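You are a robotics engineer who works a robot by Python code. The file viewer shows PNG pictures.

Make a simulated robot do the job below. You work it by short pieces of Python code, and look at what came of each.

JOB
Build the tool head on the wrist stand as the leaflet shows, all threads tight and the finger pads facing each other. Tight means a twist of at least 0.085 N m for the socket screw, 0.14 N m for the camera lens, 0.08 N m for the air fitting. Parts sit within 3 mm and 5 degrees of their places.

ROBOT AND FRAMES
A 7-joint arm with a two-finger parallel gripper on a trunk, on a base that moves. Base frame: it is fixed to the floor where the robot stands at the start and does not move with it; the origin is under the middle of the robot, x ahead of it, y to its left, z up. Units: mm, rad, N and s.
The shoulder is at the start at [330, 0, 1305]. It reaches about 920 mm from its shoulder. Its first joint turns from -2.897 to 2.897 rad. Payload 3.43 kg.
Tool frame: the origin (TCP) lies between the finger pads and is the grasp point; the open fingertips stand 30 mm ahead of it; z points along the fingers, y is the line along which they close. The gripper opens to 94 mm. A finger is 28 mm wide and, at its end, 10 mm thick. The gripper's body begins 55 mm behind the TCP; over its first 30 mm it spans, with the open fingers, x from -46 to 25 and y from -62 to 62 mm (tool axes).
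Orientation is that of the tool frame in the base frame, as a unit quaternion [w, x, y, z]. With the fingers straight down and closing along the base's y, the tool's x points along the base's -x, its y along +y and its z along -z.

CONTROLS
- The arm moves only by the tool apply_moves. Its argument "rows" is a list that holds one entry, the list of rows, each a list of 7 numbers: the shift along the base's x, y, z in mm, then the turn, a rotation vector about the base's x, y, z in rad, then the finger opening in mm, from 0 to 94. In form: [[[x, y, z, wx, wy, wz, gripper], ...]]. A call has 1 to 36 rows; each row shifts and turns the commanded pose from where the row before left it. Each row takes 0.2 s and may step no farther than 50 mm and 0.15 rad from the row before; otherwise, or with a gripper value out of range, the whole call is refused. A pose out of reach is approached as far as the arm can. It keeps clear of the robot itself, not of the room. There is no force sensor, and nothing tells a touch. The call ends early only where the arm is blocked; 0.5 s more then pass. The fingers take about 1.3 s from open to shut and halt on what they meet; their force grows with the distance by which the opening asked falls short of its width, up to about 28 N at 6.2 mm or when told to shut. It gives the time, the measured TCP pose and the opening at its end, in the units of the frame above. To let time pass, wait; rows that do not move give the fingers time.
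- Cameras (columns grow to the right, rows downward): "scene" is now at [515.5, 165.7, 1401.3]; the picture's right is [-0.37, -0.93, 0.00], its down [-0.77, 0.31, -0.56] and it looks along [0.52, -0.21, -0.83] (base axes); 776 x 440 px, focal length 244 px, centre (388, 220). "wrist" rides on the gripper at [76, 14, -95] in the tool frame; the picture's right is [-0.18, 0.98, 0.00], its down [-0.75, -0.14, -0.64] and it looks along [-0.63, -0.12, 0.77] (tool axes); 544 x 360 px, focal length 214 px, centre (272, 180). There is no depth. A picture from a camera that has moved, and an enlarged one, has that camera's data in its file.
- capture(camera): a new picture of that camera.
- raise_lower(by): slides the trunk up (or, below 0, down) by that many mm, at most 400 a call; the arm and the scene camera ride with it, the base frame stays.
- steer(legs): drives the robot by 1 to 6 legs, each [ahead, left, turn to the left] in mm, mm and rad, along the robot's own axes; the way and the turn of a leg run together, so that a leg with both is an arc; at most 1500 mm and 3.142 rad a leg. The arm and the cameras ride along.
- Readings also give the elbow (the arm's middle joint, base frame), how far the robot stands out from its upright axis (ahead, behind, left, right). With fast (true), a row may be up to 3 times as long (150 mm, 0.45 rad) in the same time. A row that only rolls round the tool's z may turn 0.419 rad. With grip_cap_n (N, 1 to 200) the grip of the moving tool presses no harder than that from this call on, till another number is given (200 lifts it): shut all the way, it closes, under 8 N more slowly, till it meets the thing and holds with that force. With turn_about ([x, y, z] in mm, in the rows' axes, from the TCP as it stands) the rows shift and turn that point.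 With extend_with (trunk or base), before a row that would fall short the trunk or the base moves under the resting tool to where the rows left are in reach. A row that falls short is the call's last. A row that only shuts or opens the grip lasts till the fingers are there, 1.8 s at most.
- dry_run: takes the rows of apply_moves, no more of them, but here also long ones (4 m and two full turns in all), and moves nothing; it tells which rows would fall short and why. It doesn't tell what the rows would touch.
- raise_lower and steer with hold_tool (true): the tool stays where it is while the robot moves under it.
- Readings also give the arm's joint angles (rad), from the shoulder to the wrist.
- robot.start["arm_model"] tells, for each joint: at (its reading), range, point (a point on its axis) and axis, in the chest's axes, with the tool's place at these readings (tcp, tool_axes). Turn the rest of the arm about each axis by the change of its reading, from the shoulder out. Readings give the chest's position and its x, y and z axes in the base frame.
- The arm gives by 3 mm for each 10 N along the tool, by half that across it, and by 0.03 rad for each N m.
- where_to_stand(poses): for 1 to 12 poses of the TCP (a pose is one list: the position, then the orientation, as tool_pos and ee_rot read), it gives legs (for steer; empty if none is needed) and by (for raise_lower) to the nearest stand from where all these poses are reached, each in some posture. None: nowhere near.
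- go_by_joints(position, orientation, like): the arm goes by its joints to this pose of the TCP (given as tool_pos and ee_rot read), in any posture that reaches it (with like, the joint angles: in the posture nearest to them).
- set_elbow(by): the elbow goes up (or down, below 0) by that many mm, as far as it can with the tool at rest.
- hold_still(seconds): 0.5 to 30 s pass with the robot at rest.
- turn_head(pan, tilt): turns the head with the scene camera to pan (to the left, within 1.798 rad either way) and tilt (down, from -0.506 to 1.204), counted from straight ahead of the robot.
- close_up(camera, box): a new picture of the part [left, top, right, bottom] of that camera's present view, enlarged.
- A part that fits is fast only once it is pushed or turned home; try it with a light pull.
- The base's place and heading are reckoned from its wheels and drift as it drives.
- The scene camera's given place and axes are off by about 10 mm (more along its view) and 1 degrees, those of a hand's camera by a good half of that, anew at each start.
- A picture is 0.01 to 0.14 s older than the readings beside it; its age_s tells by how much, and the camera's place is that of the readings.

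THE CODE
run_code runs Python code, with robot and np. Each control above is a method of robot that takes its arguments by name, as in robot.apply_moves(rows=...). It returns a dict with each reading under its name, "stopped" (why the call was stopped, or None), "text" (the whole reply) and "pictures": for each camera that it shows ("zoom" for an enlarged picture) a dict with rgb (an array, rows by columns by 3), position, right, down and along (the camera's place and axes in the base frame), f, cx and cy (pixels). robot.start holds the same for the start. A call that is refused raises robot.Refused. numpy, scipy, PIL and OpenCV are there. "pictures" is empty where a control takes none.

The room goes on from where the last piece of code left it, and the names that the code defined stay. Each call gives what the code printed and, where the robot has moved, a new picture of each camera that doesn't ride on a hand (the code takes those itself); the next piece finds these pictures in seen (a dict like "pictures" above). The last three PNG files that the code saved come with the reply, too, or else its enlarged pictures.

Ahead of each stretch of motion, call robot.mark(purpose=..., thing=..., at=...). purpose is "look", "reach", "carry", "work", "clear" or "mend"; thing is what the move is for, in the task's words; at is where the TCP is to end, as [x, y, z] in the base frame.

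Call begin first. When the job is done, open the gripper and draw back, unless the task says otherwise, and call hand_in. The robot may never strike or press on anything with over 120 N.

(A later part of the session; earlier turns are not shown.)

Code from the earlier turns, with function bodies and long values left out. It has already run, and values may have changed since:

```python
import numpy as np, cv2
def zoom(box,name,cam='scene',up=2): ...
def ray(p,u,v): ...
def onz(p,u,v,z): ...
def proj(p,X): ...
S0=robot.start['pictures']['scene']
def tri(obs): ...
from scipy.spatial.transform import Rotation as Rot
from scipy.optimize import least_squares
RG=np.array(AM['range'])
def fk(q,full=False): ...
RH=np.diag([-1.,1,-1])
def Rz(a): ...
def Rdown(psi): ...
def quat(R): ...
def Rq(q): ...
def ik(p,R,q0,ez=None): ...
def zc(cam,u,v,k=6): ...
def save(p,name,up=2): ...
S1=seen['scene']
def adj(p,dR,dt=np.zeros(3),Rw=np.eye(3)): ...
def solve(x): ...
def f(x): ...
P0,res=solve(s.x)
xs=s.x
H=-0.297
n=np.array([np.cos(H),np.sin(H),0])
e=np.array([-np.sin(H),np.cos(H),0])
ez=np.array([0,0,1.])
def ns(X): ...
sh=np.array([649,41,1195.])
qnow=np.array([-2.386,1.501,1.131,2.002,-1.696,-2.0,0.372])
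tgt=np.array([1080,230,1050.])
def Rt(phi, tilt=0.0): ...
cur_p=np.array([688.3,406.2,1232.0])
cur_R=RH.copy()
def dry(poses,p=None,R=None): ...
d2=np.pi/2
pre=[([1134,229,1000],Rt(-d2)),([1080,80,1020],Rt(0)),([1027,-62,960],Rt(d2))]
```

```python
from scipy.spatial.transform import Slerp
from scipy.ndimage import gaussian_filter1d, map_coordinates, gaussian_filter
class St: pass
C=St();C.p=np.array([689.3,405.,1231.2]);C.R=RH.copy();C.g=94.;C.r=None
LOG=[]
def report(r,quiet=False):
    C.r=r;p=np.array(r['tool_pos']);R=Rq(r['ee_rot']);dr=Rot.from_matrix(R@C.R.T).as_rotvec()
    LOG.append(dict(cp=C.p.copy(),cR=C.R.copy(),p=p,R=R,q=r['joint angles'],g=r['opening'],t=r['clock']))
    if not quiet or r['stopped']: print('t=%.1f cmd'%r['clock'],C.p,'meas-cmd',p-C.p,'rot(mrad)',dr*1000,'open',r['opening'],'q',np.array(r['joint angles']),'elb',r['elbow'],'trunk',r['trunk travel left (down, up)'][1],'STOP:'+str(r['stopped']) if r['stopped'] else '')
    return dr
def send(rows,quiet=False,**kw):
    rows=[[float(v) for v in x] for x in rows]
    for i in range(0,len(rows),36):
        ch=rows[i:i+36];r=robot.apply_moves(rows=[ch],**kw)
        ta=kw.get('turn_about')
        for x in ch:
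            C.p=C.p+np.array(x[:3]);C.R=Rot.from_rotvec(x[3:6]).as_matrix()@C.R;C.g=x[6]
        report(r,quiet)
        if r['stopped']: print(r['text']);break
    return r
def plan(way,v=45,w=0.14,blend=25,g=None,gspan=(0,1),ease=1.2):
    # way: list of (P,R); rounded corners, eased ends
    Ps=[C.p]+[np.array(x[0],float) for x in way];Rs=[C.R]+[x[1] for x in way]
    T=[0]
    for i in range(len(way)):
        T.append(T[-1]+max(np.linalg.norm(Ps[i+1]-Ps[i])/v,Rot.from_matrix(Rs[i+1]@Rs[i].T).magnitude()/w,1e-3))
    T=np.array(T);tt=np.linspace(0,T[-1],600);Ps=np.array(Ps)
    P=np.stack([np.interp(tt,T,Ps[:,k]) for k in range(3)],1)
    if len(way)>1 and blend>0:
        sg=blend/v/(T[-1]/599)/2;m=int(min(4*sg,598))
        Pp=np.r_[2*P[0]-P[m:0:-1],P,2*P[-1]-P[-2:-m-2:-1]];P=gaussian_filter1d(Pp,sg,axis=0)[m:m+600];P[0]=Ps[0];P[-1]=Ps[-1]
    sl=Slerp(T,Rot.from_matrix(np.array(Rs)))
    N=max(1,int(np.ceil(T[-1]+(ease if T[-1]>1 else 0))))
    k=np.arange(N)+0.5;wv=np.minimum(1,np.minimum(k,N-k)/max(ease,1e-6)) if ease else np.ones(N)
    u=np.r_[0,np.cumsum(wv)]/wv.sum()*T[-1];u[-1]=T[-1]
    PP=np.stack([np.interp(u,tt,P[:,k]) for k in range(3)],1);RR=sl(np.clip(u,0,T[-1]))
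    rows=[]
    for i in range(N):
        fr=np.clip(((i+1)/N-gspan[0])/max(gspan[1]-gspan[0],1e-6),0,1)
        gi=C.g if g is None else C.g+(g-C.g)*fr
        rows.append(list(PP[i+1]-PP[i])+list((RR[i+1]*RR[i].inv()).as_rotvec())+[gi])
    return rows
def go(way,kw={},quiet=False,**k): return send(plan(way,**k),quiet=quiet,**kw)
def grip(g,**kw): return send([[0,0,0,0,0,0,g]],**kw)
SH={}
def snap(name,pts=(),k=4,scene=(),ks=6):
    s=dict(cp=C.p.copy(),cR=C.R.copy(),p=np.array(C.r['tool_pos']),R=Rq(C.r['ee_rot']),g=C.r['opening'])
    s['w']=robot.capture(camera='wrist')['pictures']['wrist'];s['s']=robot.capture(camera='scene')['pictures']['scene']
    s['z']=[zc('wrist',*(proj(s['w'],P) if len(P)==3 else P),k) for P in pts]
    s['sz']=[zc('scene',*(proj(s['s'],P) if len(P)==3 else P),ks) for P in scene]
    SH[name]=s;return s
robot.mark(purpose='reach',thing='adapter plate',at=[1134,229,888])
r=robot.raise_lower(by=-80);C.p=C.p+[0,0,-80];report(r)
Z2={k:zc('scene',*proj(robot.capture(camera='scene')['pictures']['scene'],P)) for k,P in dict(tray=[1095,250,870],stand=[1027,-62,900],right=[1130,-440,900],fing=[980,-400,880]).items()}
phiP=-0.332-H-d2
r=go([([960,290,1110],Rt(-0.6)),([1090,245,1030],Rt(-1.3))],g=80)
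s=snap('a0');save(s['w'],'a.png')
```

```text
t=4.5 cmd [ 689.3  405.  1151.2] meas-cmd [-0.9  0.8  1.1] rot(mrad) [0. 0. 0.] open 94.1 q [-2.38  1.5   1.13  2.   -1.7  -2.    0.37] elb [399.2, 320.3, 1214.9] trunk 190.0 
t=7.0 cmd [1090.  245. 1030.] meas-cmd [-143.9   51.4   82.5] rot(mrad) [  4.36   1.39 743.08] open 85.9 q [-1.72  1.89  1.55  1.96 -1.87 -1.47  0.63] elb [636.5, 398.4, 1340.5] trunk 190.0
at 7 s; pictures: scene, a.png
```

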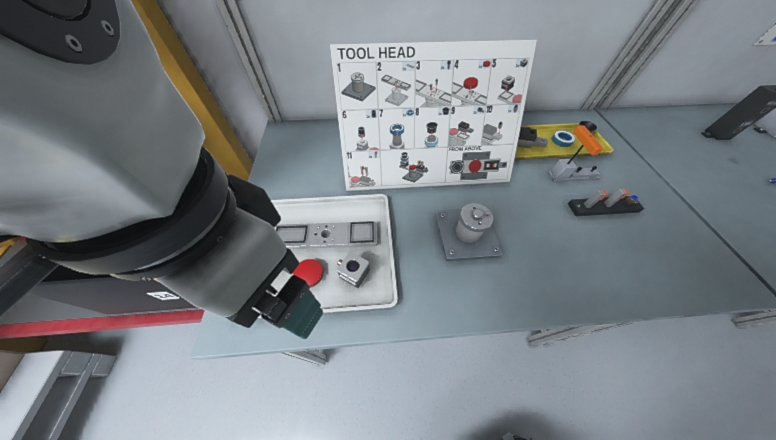

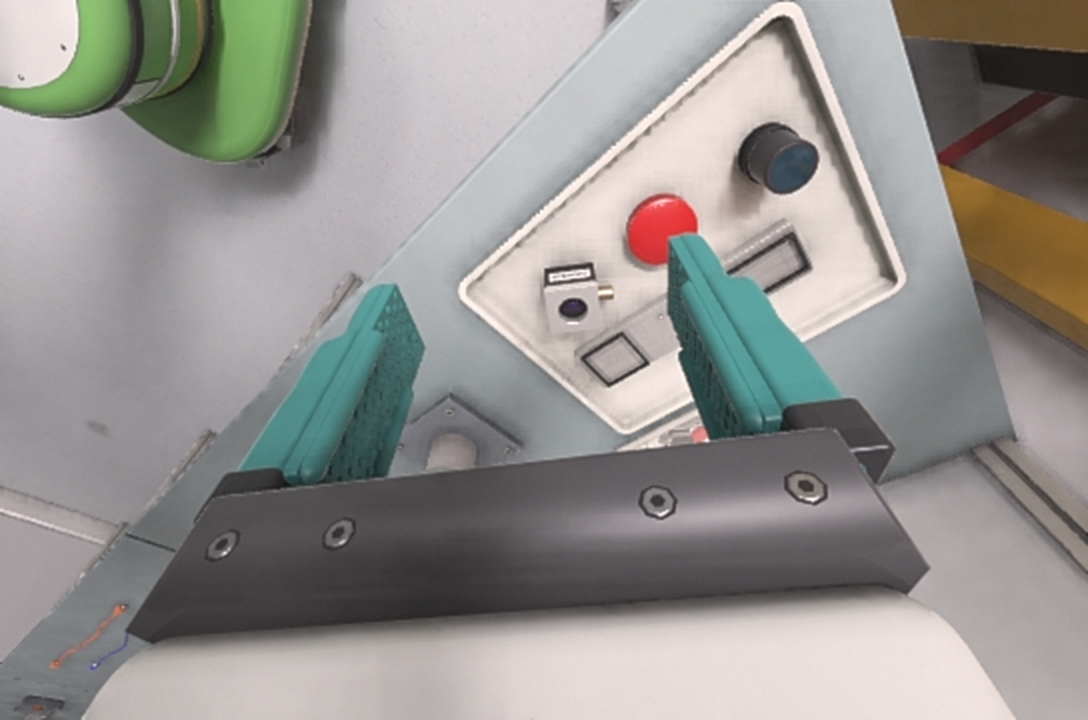

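```python
print(r['text']);print(r.keys())
```

```text
clock: 7.0
tool_pos: [946.1, 296.4, 1112.5]
ee_rot: [-0.002, 0.414, 0.91, 0.001]
opening: 85.9
joint angles: [-1.716, 1.888, 1.553, 1.955, -1.869, -1.471, 0.627]
elbow: [636.5, 398.4, 1340.5]
out of reach, approached as far as the arm can: row 8 (row 8: the arm would meet the robot's body; short by 36.0 mm and 0.14 rad)
joints allow a turn about the tool's z of: [0.0, -0.873]
trunk travel left (down, up): [-420.0, 190.0]
robot x, y, heading: [318.2, 43.4, 0.001]
stands out: [683.0, 450.0, 426.0, 308.0]
chest position: [647.9, 42.5, 1224.3]
chest axes: [[1.0, -0.0002, -0.0001], [0.0002, 1.0, -0.0001], [0.0001, 0.0001, 1.0]]
head pan, tilt: [-0.382, 0.983]
dict_keys(['stopped', 'text', 'clock', 'tool_pos', 'ee_rot', 'opening', 'joint angles', 'elbow', 'out of reach, approached as far as the arm can', "joints allow a turn about the tool's z of", 'trunk travel left (down, up)', 'robot x, y, heading', 'stands out', 'chest position', 'chest axes', 'head pan, tilt', 'pictures'])
at 7 s; pictures: none, as the robot has not moved
```

```python
def resync(level=True):
    C.p=np.array(C.r['tool_pos']);R=Rq(C.r['ee_rot'])
    C.R=Rdown(np.arctan2(-R[1,0],-R[0,0])) if level else R
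def phi_of(R): return np.arctan2(-R[1,0],-R[0,0])-H
def send(rows,quiet=False,**kw):
    rows=[[float(v) for v in x] for x in rows]
    for i in range(0,len(rows),36):
        ch=rows[i:i+36];r=robot.apply_moves(rows=[ch],**kw)
        for x in ch:
            C.p=C.p+np.array(x[:3]);C.R=Rot.from_rotvec(x[3:6]).as_matrix()@C.R;C.g=x[6]
        report(r,quiet)
        if r['stopped'] or 'out of reach' in r['text']: print(r['text']);raise RuntimeError('short')
    return r
def chk(rows):
    return robot.dry_run(rows=[[[float(v) for v in x] for x in rows[:36]]])['text']
resync();C.g=86;print(C.p,phi_of(C.R));SH['a0']['cp']=C.p.copy();SH['a0']['cR']=C.R.copy()
print(chk(plan([([1090,245,1030],Rt(-1.3))],g=80)))
print(chk(plan([([1020,300,1050],Rt(-0.7)),([1100,245,1000],Rt(-1.3))],g=80)))
```

```text
[ 946.1  296.4 1112.5] -0.5569168711377612
would fall short: row 1, 2, 3, 4, 5, 6, 7 (row 1: the arm would meet the robot's body; short by 12.0 mm and 0.052 rad; another posture of the arm reaches the last pose; with extend_with the robot looks for a place from which the rows are in reach)
would fall short: row 1, 2, 3, 4, 5, 6, 7, 8 (row 1: the arm would meet the robot's body; short by 17.0 mm and 0.017 rad; another posture of the arm reaches the last pose; with extend_with the robot looks for a place from which the rows are in reach)
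at 7 s; pictures: scene
```

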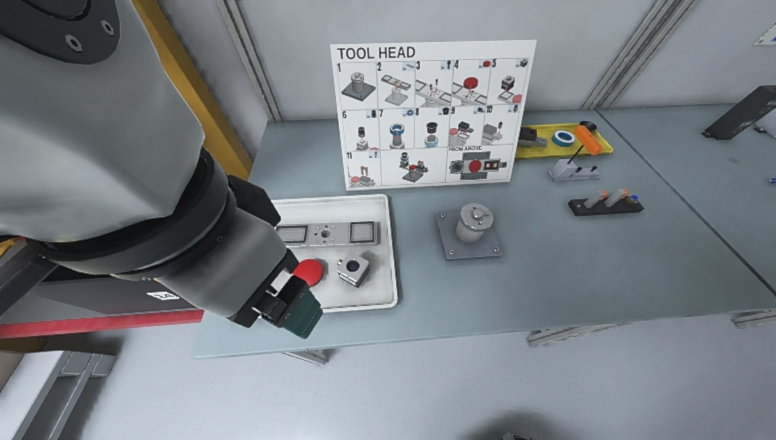

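```python
R0=C.R
for way in ([([946,296,1020],R0)],[([960,330,1030],R0),([1100,250,980],Rt(-1.3))],[([946,340,1112],R0)],[([980,340,1050],R0),([1080,300,1000],Rt(-1.0)),([1134,229,960],Rt(phiP))]):
    print(chk(plan(way,g=80)))
```

```text
would fall short: row 1, 2, 3, 4 (row 1: the arm would meet the robot's body; short by 11.0 mm and 0.0 rad; another posture of the arm reaches the last pose; with extend_with the robot looks for a place from which the rows are in reach)
would fall short: row 1, 2, 3, 4, 5, 6, 7, 8, 9 (row 1: the arm would meet the robot's body; short by 16.0 mm and 0.0 rad; another posture of the arm reaches the last pose; with extend_with the robot looks for a place from which the rows are in reach)
every row is in reach
would fall short: row 1, 2, 3, 4, 5, 6, 7, 8, 9, 10, 11 (row 1: the arm would meet the robot's body; short by 17.0 mm and 0.0 rad; another posture of the arm reaches the last pose; with extend_with the robot looks for a place from which the rows are in reach)
at 7 s; pictures: scene
```

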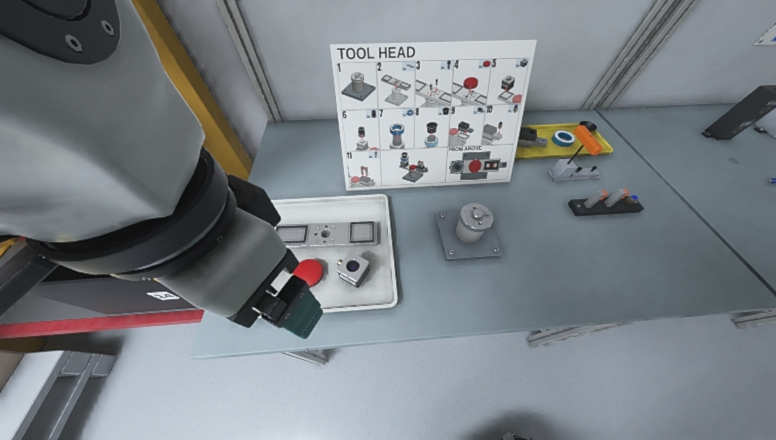

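```python
robot.mark(purpose='reach',thing='adapter plate',at=[1134,229,888])
r=robot.set_elbow(by=-160);report(r);print(r['text'])
R0=C.R
for way in ([([1090,245,1000],Rt(-1.3))],[([990,330,1030],R0),([1100,250,980],Rt(-1.3))]):
    print(chk(plan(way,g=80)))
```

```text
t=7.5 cmd [ 946.1  296.4 1112.5] meas-cmd [ 0.3  0.  -0.3] rot(mrad) [ 1.82 -0.83  2.65] open 85.9 q [-1.72  1.89  1.55  1.96 -1.87 -1.47  0.62] elb [634.2, 398.0, 1343.3] trunk 190.0 
clock: 7.5
tool_pos: [946.4, 296.4, 1112.2]
ee_rot: [0.0, 0.413, 0.911, 0.001]
opening: 85.9
joint angles: [-1.717, 1.887, 1.553, 1.955, -1.869, -1.471, 0.625]
elbow: [634.2, 398.0, 1343.3]
out of reach, approached as far as the arm can: row 1
trunk travel left (down, up): [-420.0, 190.0]
robot x, y, heading: [318.3, 43.4, 0.001]
stands out: [683.0, 450.0, 426.0, 308.0]
chest position: [648.1, 42.4, 1224.2]
chest axes: [[1.0, -0.0005, -0.0001], [0.0005, 1.0, -0.0001], [0.0001, 0.0001, 1.0]]
head pan, tilt: [-0.382, 0.983]
would fall short: row 1, 2, 3, 4, 5, 6, 7 (row 1: the arm would meet the robot's body; short by 13.0 mm and 0.052 rad; another posture of the arm reaches the last pose; with extend_with the robot looks for a place from which the rows are in reach)
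would fall short: row 1, 2, 3, 4, 5, 6, 7, 8, 9 (row 1: the arm would meet the robot's body; short by 17.0 mm and 0.0 rad; another posture of the arm reaches the last pose; with extend_with the robot looks for a place from which the rows are in reach)
at 7 s; pictures: scene
```

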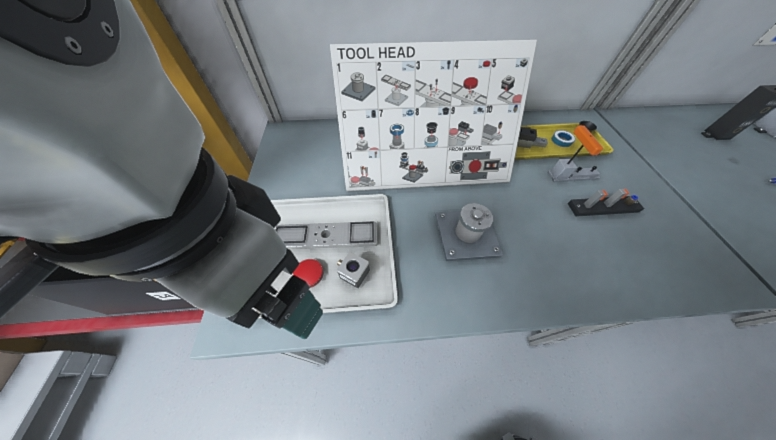

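```python
R0=C.R
for a in ([965,330,1112],[980,350,1100],[990,370,1090],[970,390,1080]):
  for b in ([1030,360,1000],[1060,330,1010]):
    print(a,b,chk(plan([(a,R0),(b,Rt(-0.9)),([1115,250,975],Rt(-1.45))],g=80))[:120])
```

```text
[965, 330, 1112] [1030, 360, 1000] would fall short: row 1, 2, 3, 4, 5, 6, 7, 8, 9 (row 1: the arm would meet the robot's body; short by 18.0 mm and 0.0 ra
[965, 330, 1112] [1060, 330, 1010] would fall short: row 1, 2, 3, 4, 5, 6, 7, 8, 9, 10 (row 1: the arm would meet the robot's body; short by 16.0 mm and 0.
[980, 350, 1100] [1030, 360, 1000] would fall short: row 1, 2, 3, 4, 5, 6, 7, 8, 9, 10 (row 1: the arm would meet the robot's body; short by 16.0 mm and 0.
[980, 350, 1100] [1060, 330, 1010] would fall short: row 1, 2, 3, 4, 5, 6, 7, 8, 9, 10 (row 1: the arm would meet the robot's body; short by 17.0 mm and 0.
[990, 370, 1090] [1030, 360, 1000] would fall short: row 1, 2, 3, 4, 5, 6, 7, 8, 9, 10 (row 1: the arm would meet the robot's body; short by 17.0 mm and 0.
[990, 370, 1090] [1060, 330, 1010] would fall short: row 1, 2, 3, 4, 5, 6, 7, 8, 9, 10 (row 1: the arm would meet the robot's body; short by 17.0 mm and 0.
[970, 390, 1080] [1030, 360, 1000] would fall short: row 2, 3, 4, 5, 6, 7, 8, 9, 10 (row 2: the arm would meet the robot's body; short by 16.0 mm and 0.0 r
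[970, 390, 1080] [1060, 330, 1010] would fall short: row 2, 3, 4, 5, 6, 7, 8, 9, 10, 11 (row 2: the arm would meet the robot's body; short by 10.0 mm and 0
at 7 s; pictures: scene
```

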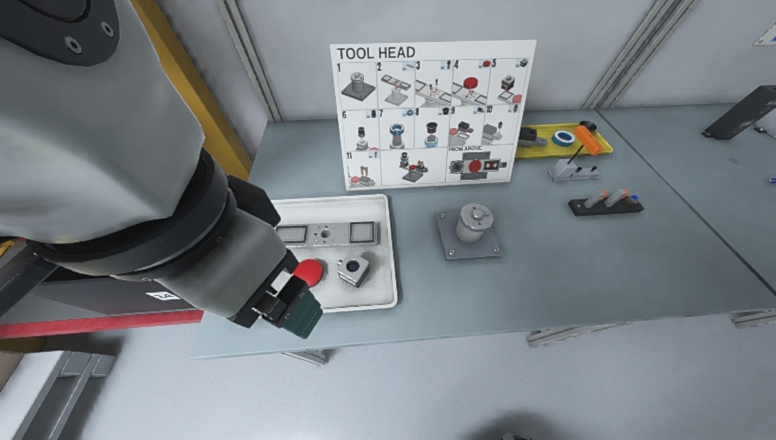

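```python
for a in ([930,340,1080],[920,360,1040],[900,380,1020],[940,360,1080]):
    print(a,chk(plan([(a,R0)],g=80))[:120])
    for b in ([930,370,980],[1000,340,990]):
      print('  ',b,chk(plan([(a,R0),(b,Rt(-0.9)),([1115,250,975],Rt(-1.45))],g=80))[:120])
```

```text
[930, 340, 1080] every row is in reach
   [930, 370, 980] every row is in reach
   [1000, 340, 990] every row is in reach
[920, 360, 1040] every row is in reach
   [930, 370, 980] every row is in reach
   [1000, 340, 990] every row is in reach
[900, 380, 1020] every row is in reach
   [930, 370, 980] every row is in reach
   [1000, 340, 990] every row is in reach
[940, 360, 1080] every row is in reach
   [930, 370, 980] every row is in reach
   [1000, 340, 990] every row is in reach
at 7 s; pictures: scene
```

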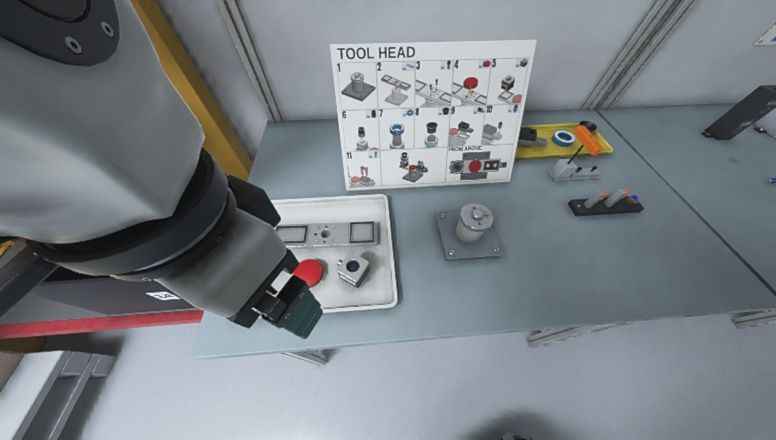

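```python
way=[([940,360,1080],R0),([1000,340,1000],Rt(-0.9)),([1115,250,975],Rt(-1.45))]
rows=plan(way,g=76);t=chk(rows);print(t)
if t.startswith('every'):
    send(rows)
    s=snap('a1',pts=[P0['pl_c'],P0['cam_hole']],k=3,scene=[C.p+[0,0,40]],ks=2.5);save(s['w'],'a.png');save(s['z'][0],'b.png');save(s['sz'][0],'c.png')
```

```text
every row is in reach
t=9.2 cmd [1115.  250.  975.] meas-cmd [-160.3  106.1   85.6] rot(mrad) [ -1.32   1.58 806.28] open 85.9 q [-1.72  1.64  1.5   1.81 -1.65 -1.62  0.84] elb [630.0, 413.8, 1246.6] trunk 196.0 STOP:stopped in row 5: the arm was blocked (arm near the robot's body); the commanded pose is now the measured one
clock: 9.2
tool_pos: [954.7, 356.1, 1060.6]
ee_rot: [0.0, 0.453, 0.891, -0.001]
opening: 85.9
joint angles: [-1.721, 1.637, 1.499, 1.813, -1.651, -1.623, 0.843]
elbow: [630.0, 413.8, 1246.6]
joints allow a turn about the tool's z of: [2.094, -3.84]
trunk travel left (down, up): [-414.0, 196.0]
robot x, y, heading: [318.3, 43.4, 0.001]
stands out: [692.0, 450.0, 452.0, 308.0]
chest position: [647.7, 42.7, 1218.7]
chest axes: [[1.0, -0.0005, -0.0003], [0.0005, 1.0, -0.0002], [0.0003, 0.0002, 1.0]]
head pan, tilt: [-0.382, 0.983]
stopped in row 5: the arm was blocked (arm near the robot's body); the commanded pose is now the measured one
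Traceback (most recent call last):
  File "code23", line 5, in <module>
    send(rows)
    ~~~~^^^^^^
  File "code18", line 13, in send
    if r['stopped'] or 'out of reach' in r['text']: print(r['text']);raise RuntimeError('short')
                                                                     ^^^^^^^^^^^^^^^^^^^^^^^^^^^
RuntimeError: short
at 9 s; pictures: scene
```

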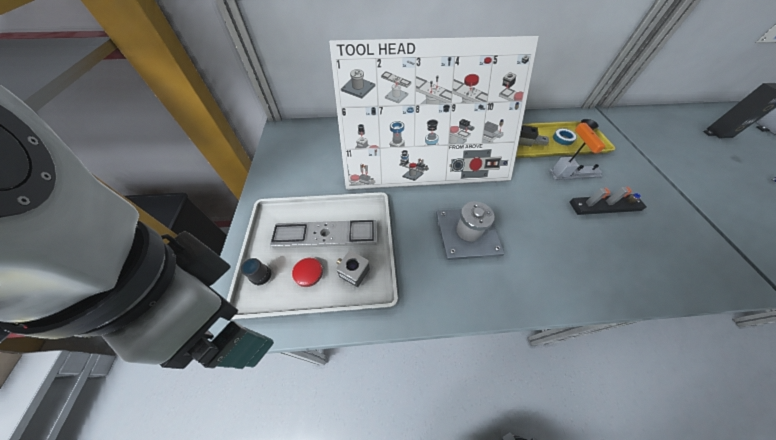

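```python
resync();C.g=86;print(C.p,phi_of(C.R))
s=snap('a1',scene=[C.p+[0,0,60]],ks=2.0);save(s['w'],'a.png');save(s['sz'][0],'b.png')
sh=np.array([648,42.5,1305.])
qa,er,el=ik(C.p-sh,C.R,np.array(C.r['joint angles']),ez=-110);print(qa,er,el+sh)
def ikj(p,R,q0,j,val):
    def f(q):
        pp,RR=fk(q);return np.r_[pp-p,300*Rot.from_matrix(RR@R.T).as_rotvec(),30*(q[j]-val),0.01*(q-q0)]
    s=least_squares(f,np.clip(q0,RG[:,0]+1e-3,RG[:,1]-1e-3),bounds=(RG[:,0],RG[:,1]));return s.x,np.linalg.norm(s.fun[:6])
def show(q1,q2):
    for t in np.linspace(0,1,6):
        p,R,P=fk(q1+(q2-q1)*t,True);print('    tcp',p+sh,'tilt %.2f'%np.arccos(-R[2,2]),'elb',P[3]+sh,'wrist',P[5]+sh)
pU=np.array([1120,300,1010.]);dU=(pU-sh)*[1,1,0];dU/=np.linalg.norm(dU)
RU=Rot.from_rotvec(np.cross(-ez,dU)*0.25).as_matrix()@Rt(0.5)
qU,er=ikj(pU-sh,RU,np.array([-0.6,0.7,0,1.5,0,-1.9,0.5]),2,0.);print('U',qU,er);show(qa,qU)
qR,er,el=ik(np.array([1125,235,990.])-sh,Rt(d2),np.array([0.4,1.2,-1.3,1.8,1.3,-1.7,0]),ez=-120);print('R',qR,er);show(qU,qR)
print('direct');show(qa,qR)
for ezz in (-40,-120,-180):print(ik(np.array([1027,-62,965.])-sh,Rt(-d2),np.array([1.2,1.2,-1.3,2.3,1.3,-1.7,2.8]),ez=ezz))
```

```text
[ 954.7  356.1 1060.6] -0.6437170265475387
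[-1.71  1.25  1.39  1.82 -1.3  -1.82  0.9 ] 1.809442038435631e-07 [ 634.7   398.26 1195.  ]
U [-0.95  0.61  0.44  1.74 -0.3  -2.01  0.18] 8.254490816904088
code24:12: RuntimeWarning: invalid value encountered in arccos
  p,R,P=fk(q1+(q2-q1)*t,True);print('    tcp',p+sh,'tilt %.2f'%np.arccos(-R[2,2]),'elb',P[3]+sh,'wrist',P[5]+sh)
    tcp [ 954.7  356.1 1060.6] tilt nan elb [ 634.7   398.26 1195.  ] wrist [ 954.71  356.09 1265.6 ]
    tcp [1021.6   345.09 1074.17] tilt 0.17 elb [ 686.58  382.01 1156.45] wrist [ 990.8   331.03 1276.36]
    tcp [1072.68  333.24 1081.38] tilt 0.28 elb [ 731.35  354.5  1119.2 ] wrist [1019.37  311.67 1278.15]
    tcp [1107.09  322.79 1074.95] tilt 0.34 elb [ 766.38  317.78 1083.62] wrist [1042.69  297.67 1267.94]
    tcp [1124.47  313.2  1049.96] tilt 0.34 elb [ 789.56  274.5  1050.17] wrist [1061.67  287.26 1243.36]
    tcp [1123.51  302.31 1005.53] tilt 0.27 elb [ 799.46  227.77 1019.45] wrist [1075.33  277.97 1203.29]
R [ 0.45  1.24 -1.61  1.89  1.25 -1.64  0.16] 2.1137690966378008e-07
    tcp [1123.51  302.31 1005.53] tilt 0.27 elb [ 799.46  227.77 1019.45] wrist [1075.33  277.97 1203.29]
    tcp [1172.03  366.65 1121.79] tilt 0.57 elb [ 864.73  213.26 1054.65] wrist [1087.8   294.94 1294.38]
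    tcp [1180.77  405.57 1199.18] tilt 0.72 elb [ 923.73  171.06 1089.9 ] wrist [1086.29  309.83 1353.88]
    tcp [1170.18  413.89 1196.24] tilt 0.65 elb [ 967.43  104.49 1123.4 ] wrist [1086.44  321.43 1358.92]
    tcp [1157.41  364.82 1112.3 ] tilt 0.40 elb [ 988.26   19.21 1154.76] wrist [1102.45  307.69 1301.35]
    tcp [1125.  235.  990.] tilt nan elb [ 980.08  -76.96 1185.  ] wrist [1125.01  235.02 1195.  ]
direct
    tcp [ 954.7  356.1 1060.6] tilt nan elb [ 634.7   398.26 1195.  ] wrist [ 954.71  356.09 1265.6 ]
    tcp [1137.58  354.16 1277.43] tilt 0.78 elb [ 777.02  379.77 1213.17] wrist [1014.22  279.16 1422.97]
    tcp [1173.38  354.65 1478.7 ] tilt 1.30 elb [ 894.05  309.9  1222.59] wrist [1004.93  251.6  1533.73]
    tcp [1153.87  420.85 1489.63] tilt 1.30 elb [ 973.89  201.87 1219.83] wrist [1001.85  294.81 1544.67]
    tcp [1172.96  419.45 1275.78] tilt 0.78 elb [1006.35   67.41 1205.71] wrist [1062.    327.18 1421.39]
    tcp [1125.  235.  990.] tilt nan elb [ 980.08  -76.96 1185.  ] wrist [1125.01  235.02 1195.  ]
(array([ 1.25,  1.5 , -1.98,  2.3 ,  1.24, -1.32,  2.97]), np.float64(4.582595213300485e-07), array([ 147.13, -340.37,  -40.  ]))
(array([ 1.32,  1.27, -1.85,  2.29,  1.16, -1.57,  2.88]), np.float64(3.312430485955833e-07), array([ 121.18, -331.64, -120.  ]))
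(array([ 1.35,  1.08, -1.75,  2.29,  1.09, -1.76,  2.8 ]), np.float64(2.74944784976014e-07), array([ 106.29, -308.77, -180.  ]))
at 9 s; pictures: a.png, b.png
```

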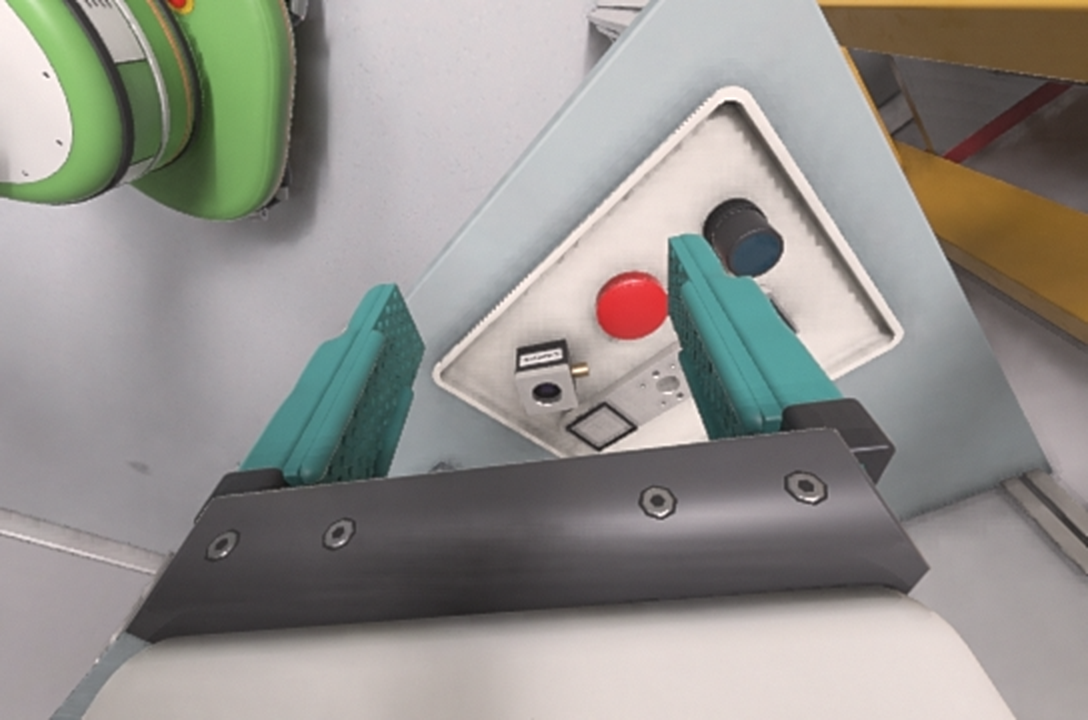

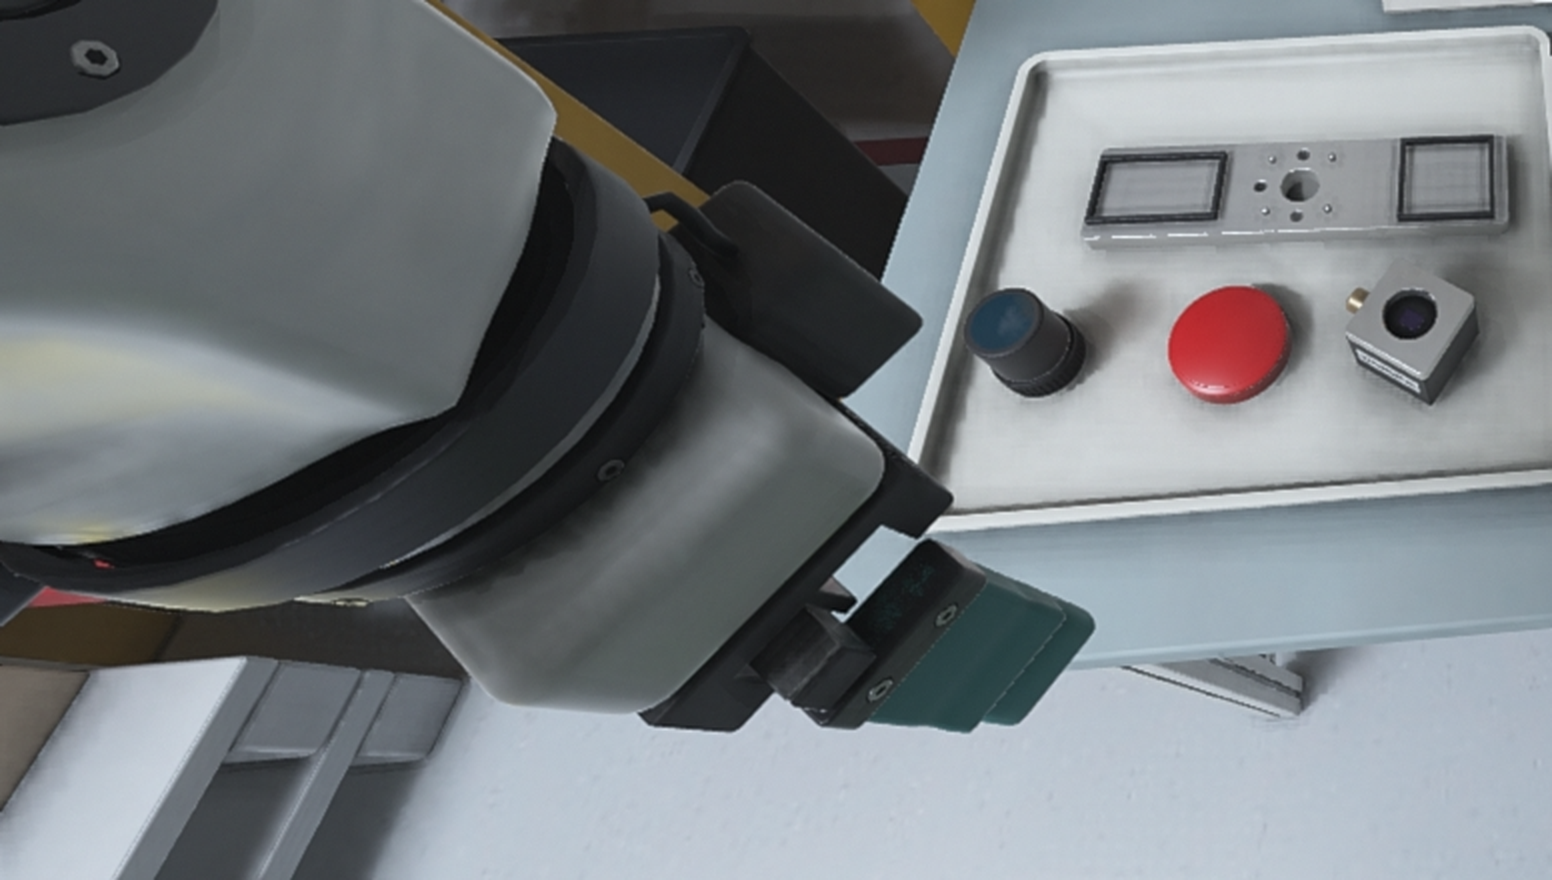

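```python
def show(q1,q2):
    for t in np.linspace(0,1,6):
        p,R,P=fk(q1+(q2-q1)*t,True);print('    tcp',ns(p+sh),'tilt %.2f'%np.arccos(min(1,-R[2,2])),'elb',ns(P[3]+sh),'wrist',ns(P[5]+sh))
qR,er,el=ik(np.array([1135,225,965.])-sh,Rt(d2),np.array([0.4,1.2,-1.3,1.8,1.3,-1.7,0]),ez=-200);print('R',qR,er)
def cost(qU):
    r=[]
    for a,b in ((qa,qU),(qU,qR)):
        pa,pb=fk(a)[0],fk(b)[0]
        for t in np.linspace(0.2,1,5):
            p,R=fk(a+(b-a)*t);r+=list(p-(pa+(pb-pa)*t));r.append(3*max(0,(p+sh)@n-1060));r.append(5*max(0,990-(p+sh)[2]) if b is qU else 0);r.append(60*np.arccos(min(1,-R[2,2])))
    r+=list(0.3*(fk(qU)[0]+sh-[1080,310,1010]));r.append(100*(qU[6]-0.5))
    return np.array(r)
lo=RG[:,0]+0.06;hi=RG[:,1]-0.06
s_=least_squares(cost,np.array([-0.6,0.7,0,1.4,0,-1.9,0.5]),bounds=(lo,hi));qU=s_.x;print(qU);show(qa,qU);show(qU,qR)
print(proj(SH['a1']['s'],SH['a1']['w']['position']))
```

```text
R [ 0.43  0.99 -1.42  1.82  1.02 -1.83 -0.  ] 1.0817369632954846e-07
[-0.63  0.99  0.05  1.55  0.21 -1.95  0.5 ]
    tcp [ 808.69  619.91 1060.6 ] tilt 0.00 elb [ 490.36  566.57 1195.  ] wrist [ 808.71  619.9  1265.6 ]
    tcp [ 896.74  669.43 1120.02] tilt 0.32 elb [ 563.16  580.5  1185.68] wrist [ 866.63  612.69 1314.69]
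    tcp [ 964.51  701.77 1182.36] tilt 0.56 elb [ 634.19  578.5  1175.27] wrist [ 911.87  607.12 1356.42]
    tcp [1007.38  723.87 1226.61] tilt 0.69 elb [ 700.39  562.01 1163.29] wrist [ 947.31  607.71 1384.48]
    tcp [1030.39  738.53 1236.71] tilt 0.71 elb [ 759.21  532.79 1149.46] wrist [ 977.99  615.18 1391.83]
    tcp [1041.28  741.35 1206.76] tilt 0.63 elb [ 808.49  492.87 1133.7 ] wrist [1008.93  625.39 1372.68]
    tcp [1041.28  741.35 1206.76] tilt 0.63 elb [ 808.49  492.87 1133.7 ] wrist [1008.93  625.39 1372.68]
    tcp [1056.26  726.5  1218.61] tilt 0.62 elb [ 851.46  452.49 1132.4 ] wrist [1009.06  616.56 1385.07]
    tcp [1061.42  707.19 1194.69] tilt 0.56 elb [ 885.64  403.92 1128.47] wrist [1009.28  612.1  1368.65]
    tcp [1059.84  675.43 1137.68] tilt 0.43 elb [ 909.64  348.54 1122.24] wrist [1012.97  604.44 1324.19]
    tcp [1048.52  623.23 1056.48] tilt 0.24 elb [ 922.06  288.05 1114.19] wrist [1018.54  585.01 1255.65]
    tcp [1019.46  547.31  965.  ] tilt 0.00 elb [ 921.64  224.57 1105.  ] wrist [1019.46  547.33 1170.  ]
[-42.06 382.11]
at 9 s; pictures: none, as the robot has not moved
```

```python
for shz,P in ((1305,[1135,235,965.]),(1360,[1135,235,965.])):
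  sh=np.array([648,42.5,shz]);q=np.array([-1.2,1.2,1.3,1.8,-1.2,-1.7,0.]);print(shz)
  for j3 in np.arange(1.4,-1.5,-0.35):
    def f(q):
        pp,RR=fk(q);return np.r_[pp-(np.array(P)-sh),300*Rot.from_matrix(RR@Rt(0.5).T).as_rotvec(),300*(q[2]-j3)]
    q=least_squares(f,q).x;print(q,ns(fk(q,True)[2][3]+sh))
```

```text
1305
[-1.15  1.14  1.4   1.43 -1.12 -1.66 -0.42] [ 686.03  562.35 1155.58]
[-1.08  0.9   1.05  1.47 -0.8  -1.9  -0.27] [ 696.61  520.01 1088.52]
[-0.94  0.72  0.7   1.52 -0.5  -2.06 -0.08] [ 717.87  473.98 1045.84]
[-0.74  0.61  0.35  1.57 -0.24 -2.14  0.11] [ 742.26  431.85 1022.27]
[-0.5   0.56 -0.    1.62  0.   -2.18  0.3 ] [ 767.35  394.08 1011.17]
[-0.25  0.56 -0.35  1.67  0.22 -2.19  0.48] [ 794.05  358.12 1009.08]
[ 0.01  0.61 -0.7   1.72  0.46 -2.15  0.66] [ 825.26  320.55 1016.65]
[ 0.24  0.73 -1.05  1.76  0.71 -2.06  0.86] [ 865.81  278.23 1041.02]
[ 0.4   0.97 -1.4   1.8   1.01 -1.84  1.07] [ 919.49  234.65 1101.63]
1360
[-1.14  1.04  1.4   1.36 -1.01 -1.61 -0.37] [ 685.59  545.14 1176.91]
[-1.08  0.81  1.05  1.41 -0.7  -1.82 -0.2 ] [ 692.96  499.91 1117.63]
[-0.94  0.64  0.7   1.46 -0.43 -1.95 -0.02] [ 710.99  454.29 1080.98]
[-0.74  0.55  0.35  1.51 -0.2  -2.02  0.14] [ 732.2   414.69 1061.37]
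[-0.5   0.5  -0.    1.55  0.   -2.05  0.3 ] [ 754.11  380.51 1052.32]
[-0.25  0.5  -0.35  1.59  0.18 -2.05  0.44] [ 777.52  348.77 1050.52]
[-0.    0.54 -0.7   1.63  0.38 -2.03  0.6 ] [ 805.1   316.15 1056.19]
[ 0.22  0.64 -1.05  1.67  0.6  -1.96  0.77] [ 841.61  279.67 1074.57]
[ 0.39  0.85 -1.4   1.71  0.87 -1.79  0.98] [ 893.02  240.86 1121.08]
at 9 s; pictures: none, as the robot has not moved
```

```python
sh=np.array([648,42.5,1305.])
qU=np.array([-0.55,0.56,0.0,1.5,0.0,-1.94,0.45])
show(qa,qU);show(qU,qR)
print(fk(qU)[0]+sh)
```

```text
tcp [ 808.69  619.91 1060.6 ] tilt 0.00 elb [ 490.36  566.57 1195.  ] wrist [ 808.71  619.9  1265.6 ]
    tcp [ 907.76  643.45 1092.84] tilt 0.24 elb [ 570.67  569.86 1156.1 ] wrist [ 869.82  611.81 1291.8 ]
    tcp [ 979.4   653.7  1107.63] tilt 0.39 elb [ 643.54  550.33 1117.77] wrist [ 917.07  607.92 1297.48]
    tcp [1023.61  654.55 1086.65] tilt 0.41 elb [ 702.34  511.78 1080.26] wrist [ 956.33  607.61 1274.52]
    tcp [1041.27  641.26 1023.9 ] tilt 0.32 elb [ 741.84  459.8  1044.24] wrist [ 989.42  604.18 1218.74]
    tcp [1027.38  607.95  928.86] tilt 0.12 elb [ 758.74  401.5  1010.84] wrist [1011.12  589.55 1132.38]
    tcp [1027.38  607.95  928.86] tilt 0.12 elb [ 758.74  401.5  1010.84] wrist [1011.12  589.55 1132.38]
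    tcp [1048.37  640.83  990.63] tilt 0.26 elb [ 801.22  390.92 1030.47] wrist [1019.22  596.52 1188.65]
    tcp [1054.99  653.98 1030.84] tilt 0.33 elb [ 841.88  367.05 1049.95] wrist [1020.44  597.81 1224.94]
    tcp [1050.59  646.09 1039.42] tilt 0.31 elb [ 877.5   330.44 1068.87] wrist [1018.65  593.35 1234.93]
    tcp [1038.93  612.5  1014.75] tilt 0.19 elb [ 905.04  282.32 1087.14] wrist [1017.96  579.03 1215.91]
    tcp [1019.46  547.31  965.  ] tilt 0.00 elb [ 921.64  224.57 1105.  ] wrist [1019.46  547.33 1170.  ]
[1160.31  280.66  928.86]
at 9 s; pictures: none, as the robot has not moved
```

```python
print(chk(plan([(C.p+[0,0,-86],C.R)])))
print(chk(plan([(C.p+[-15,0,-60],C.R)])))
qU=np.array([-0.55,0.66,0.0,1.52,0.0,-1.94,0.45]);show(qa,qU);show(qU,qR)
```

```text
every row is in reach
every row is in reach
    tcp [ 808.69  619.91 1060.6 ] tilt 0.00 elb [ 490.36  566.57 1195.  ] wrist [ 808.71  619.9  1265.6 ]
    tcp [ 907.22  646.57 1100.28] tilt 0.26 elb [ 570.08  572.71 1162.93] wrist [ 869.75  610.76 1298.62]
    tcp [ 980.13  659.58 1126.76] tilt 0.42 elb [ 643.73  557.56 1130.76] wrist [ 916.72  605.58 1314.08]
    tcp [1027.3   664.54 1121.36] tilt 0.47 elb [ 705.65  524.3  1098.46] wrist [ 955.68  605.55 1304.16]
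    tcp [1051.52  658.47 1075.35] tilt 0.41 elb [ 751.28  477.44 1066.34] wrist [ 990.35  605.73 1263.76]
    tcp [1051.    634.67  993.58] tilt 0.24 elb [ 777.45  422.66 1035.16] wrist [1018.73  598.15 1192.7 ]
    tcp [1051.    634.67  993.58] tilt 0.24 elb [ 777.45  422.66 1035.16] wrist [1018.73  598.15 1192.7 ]
    tcp [1066.19  655.74 1045.11] tilt 0.35 elb [ 818.05  403.73 1051.47] wrist [1022.78  599.51 1237.41]
    tcp [1067.49  661.69 1070.57] tilt 0.39 elb [ 855.2   373.55 1066.66] wrist [1021.51  598.64 1260.14]
    tcp [1059.09  649.57 1063.36] tilt 0.34 elb [ 886.42  332.79 1080.54] wrist [1019.09  593.67 1256.49]
    tcp [1043.79  613.4  1024.86] tilt 0.21 elb [ 909.33  282.58 1093.2 ] wrist [1018.59  579.15 1225.4 ]
    tcp [1019.46  547.31  965.  ] tilt 0.00 elb [ 921.64  224.57 1105.  ] wrist [1019.46  547.33 1170.  ]
at 9 s; pictures: scene
```

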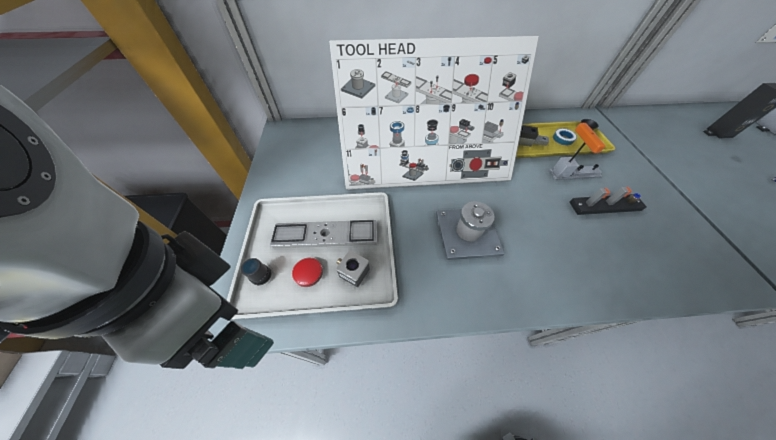

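```python
robot.mark(purpose='mend',thing='arm posture on the way to the adapter plate',at=[1135,225,965])
r=robot.raise_lower(by=86,hold_tool=True);report(r);print(r['text'])
```

```text
t=11.2 cmd [ 954.7  356.1 1060.6] meas-cmd [-0.4 -0.3  0.2] rot(mrad) [-0.91 -1.78 -0.  ] open 81.7 q [-1.72  1.52  1.63  1.82 -1.51 -1.53  0.84] elb [627.2, 414.9, 1283.6] trunk 110.0 
clock: 11.2
tool_pos: [954.3, 355.8, 1060.8]
ee_rot: [0.001, 0.453, 0.891, 0.0]
opening: 81.7
joint angles: [-1.721, 1.524, 1.627, 1.819, -1.51, -1.527, 0.84]
elbow: [627.2, 414.9, 1283.6]
trunk travel left (down, up): [-500.0, 110.0]
robot x, y, heading: [318.3, 43.4, 0.001]
stands out: [690.0, 450.0, 451.0, 308.0]
chest position: [648.6, 43.2, 1301.1]
chest axes: [[1.0, -0.0004, -0.0001], [0.0004, 1.0, -0.0001], [0.0001, 0.0001, 1.0]]
head pan, tilt: [-0.382, 0.983]
at 11 s; pictures: scene
```

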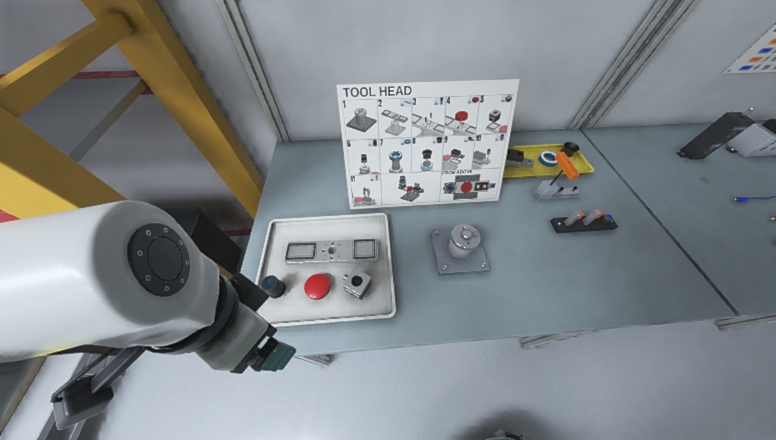

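```python
r=robot.set_elbow(by=-140);report(r);print(r['text'])
if r['elbow'][2]<1200 and not r['stopped']:
    sh=np.array(r['chest position'])+[1,0,1]
    p,R=fk(qU)
    r=robot.go_by_joints(position=[float(v) for v in p+sh],orientation=[float(v) for v in quat(R)],like=[float(v) for v in qU]);C.p=p+sh;C.R=R;report(r);print(r['text'])
```

```text
t=12.6 cmd [ 954.7  356.1 1060.6] meas-cmd [-0.4  0.4  0.3] rot(mrad) [-2.69 -0.88 -0.  ] open 81.7 q [-1.68  1.08  1.22  1.84 -1.15 -2.    0.96] elb [647.8, 376.7, 1141.8] trunk 110.0 
clock: 12.6
tool_pos: [954.3, 356.5, 1060.9]
ee_rot: [0.001, 0.453, 0.891, -0.001]
opening: 81.7
joint angles: [-1.677, 1.08, 1.216, 1.836, -1.147, -2.0, 0.965]
elbow: [647.8, 376.7, 1141.8]
trunk travel left (down, up): [-500.0, 110.0]
robot x, y, heading: [318.3, 43.4, 0.001]
stands out: [690.0, 450.0, 438.0, 308.0]
chest position: [648.0, 43.1, 1306.0]
chest axes: [[1.0, -0.0003, -0.0001], [0.0003, 1.0, -0.0002], [0.0001, 0.0002, 1.0]]
head pan, tilt: [-0.382, 0.983]
t=16.0 cmd [1191.72  299.9   995.58] meas-cmd [-0.22 -0.6  -0.08] rot(mrad) [3.12 0.22 1.23] open 81.7 q [-0.56  0.67  0.01  1.52 -0.   -1.94  0.44] elb [867.2, 180.3, 1037.4] trunk 110.0 
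clock: 16.0
tool_pos: [1191.5, 299.3, 995.5]
ee_rot: [0.105, -0.05, 0.991, 0.059]
opening: 81.7
joint angles: [-0.557, 0.665, 0.014, 1.518, -0.003, -1.943, 0.443]
elbow: [867.2, 180.3, 1037.4]
trunk travel left (down, up): [-500.0, 110.0]
robot x, y, heading: [318.3, 43.4, 0.001]
stands out: [908.0, 450.0, 341.0, 308.0]
chest position: [647.4, 43.6, 1304.3]
chest axes: [[1.0, -0.0005, -0.0002], [0.0005, 1.0, -0.0001], [0.0002, 0.0001, 1.0]]
head pan, tilt: [-0.382, 0.983]
at 16 s; pictures: scene
```

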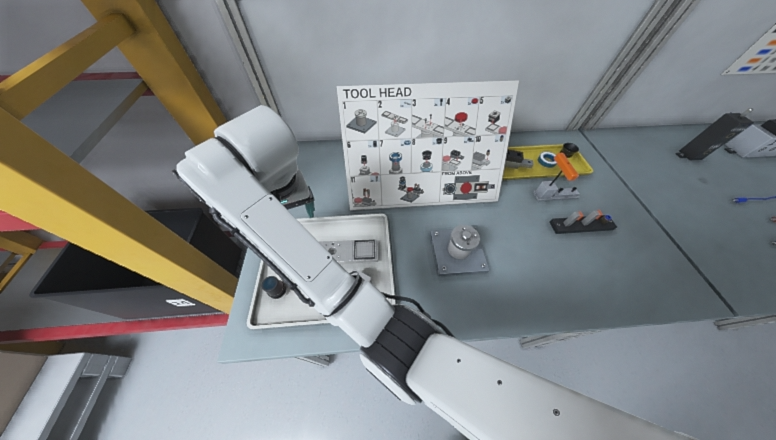

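```python
s=snap('a2',pts=[P0['pl_c'],P0['cam_hole']],k=3);save(s['w'],'a.png')
robot.mark(purpose='reach',thing='adapter plate',at=[1134,229,888])
phiP=-0.332-H+d2
p=np.array([1135,225,965.]);R=Rt(phiP)
r=robot.go_by_joints(position=[float(v) for v in p],orientation=[float(v) for v in quat(R)],like=[float(v) for v in qR]);C.p=p;C.R=R;report(r);print(r['text'])
s=snap('a3',pts=[P0['pl_c'],P0['cam_hole']],k=3,scene=[C.p+[0,0,-50]],ks=4);save(s['w'],'b.png');save(s['sz'][0],'c.png')
```

```text
t=19.4 cmd [1135.  225.  965.] meas-cmd [ 0.2 -0.6 -1. ] rot(mrad) [-0.69  4.42 -0.62] open 81.7 q [ 0.46  1.09 -1.52  1.83  1.12 -1.73  0.09] elb [959.1, -70.3, 1131.9] trunk 110.0 
clock: 19.4
tool_pos: [1135.2, 224.4, 964.0]
ee_rot: [-0.002, -0.58, 0.814, 0.001]
opening: 81.7
joint angles: [0.456, 1.091, -1.522, 1.831, 1.119, -1.733, 0.087]
elbow: [959.1, -70.3, 1131.9]
trunk travel left (down, up): [-500.0, 110.0]
robot x, y, heading: [318.3, 43.4, 0.001]
stands out: [875.0, 450.0, 303.0, 308.0]
chest position: [648.6, 43.0, 1303.4]
chest axes: [[1.0, -0.0004, -0.0003], [0.0004, 1.0, 0.0], [0.0003, 0.0, 1.0]]
head pan, tilt: [-0.382, 0.983]
at 19 s; pictures: scene, a.png, b.png, c.png
```

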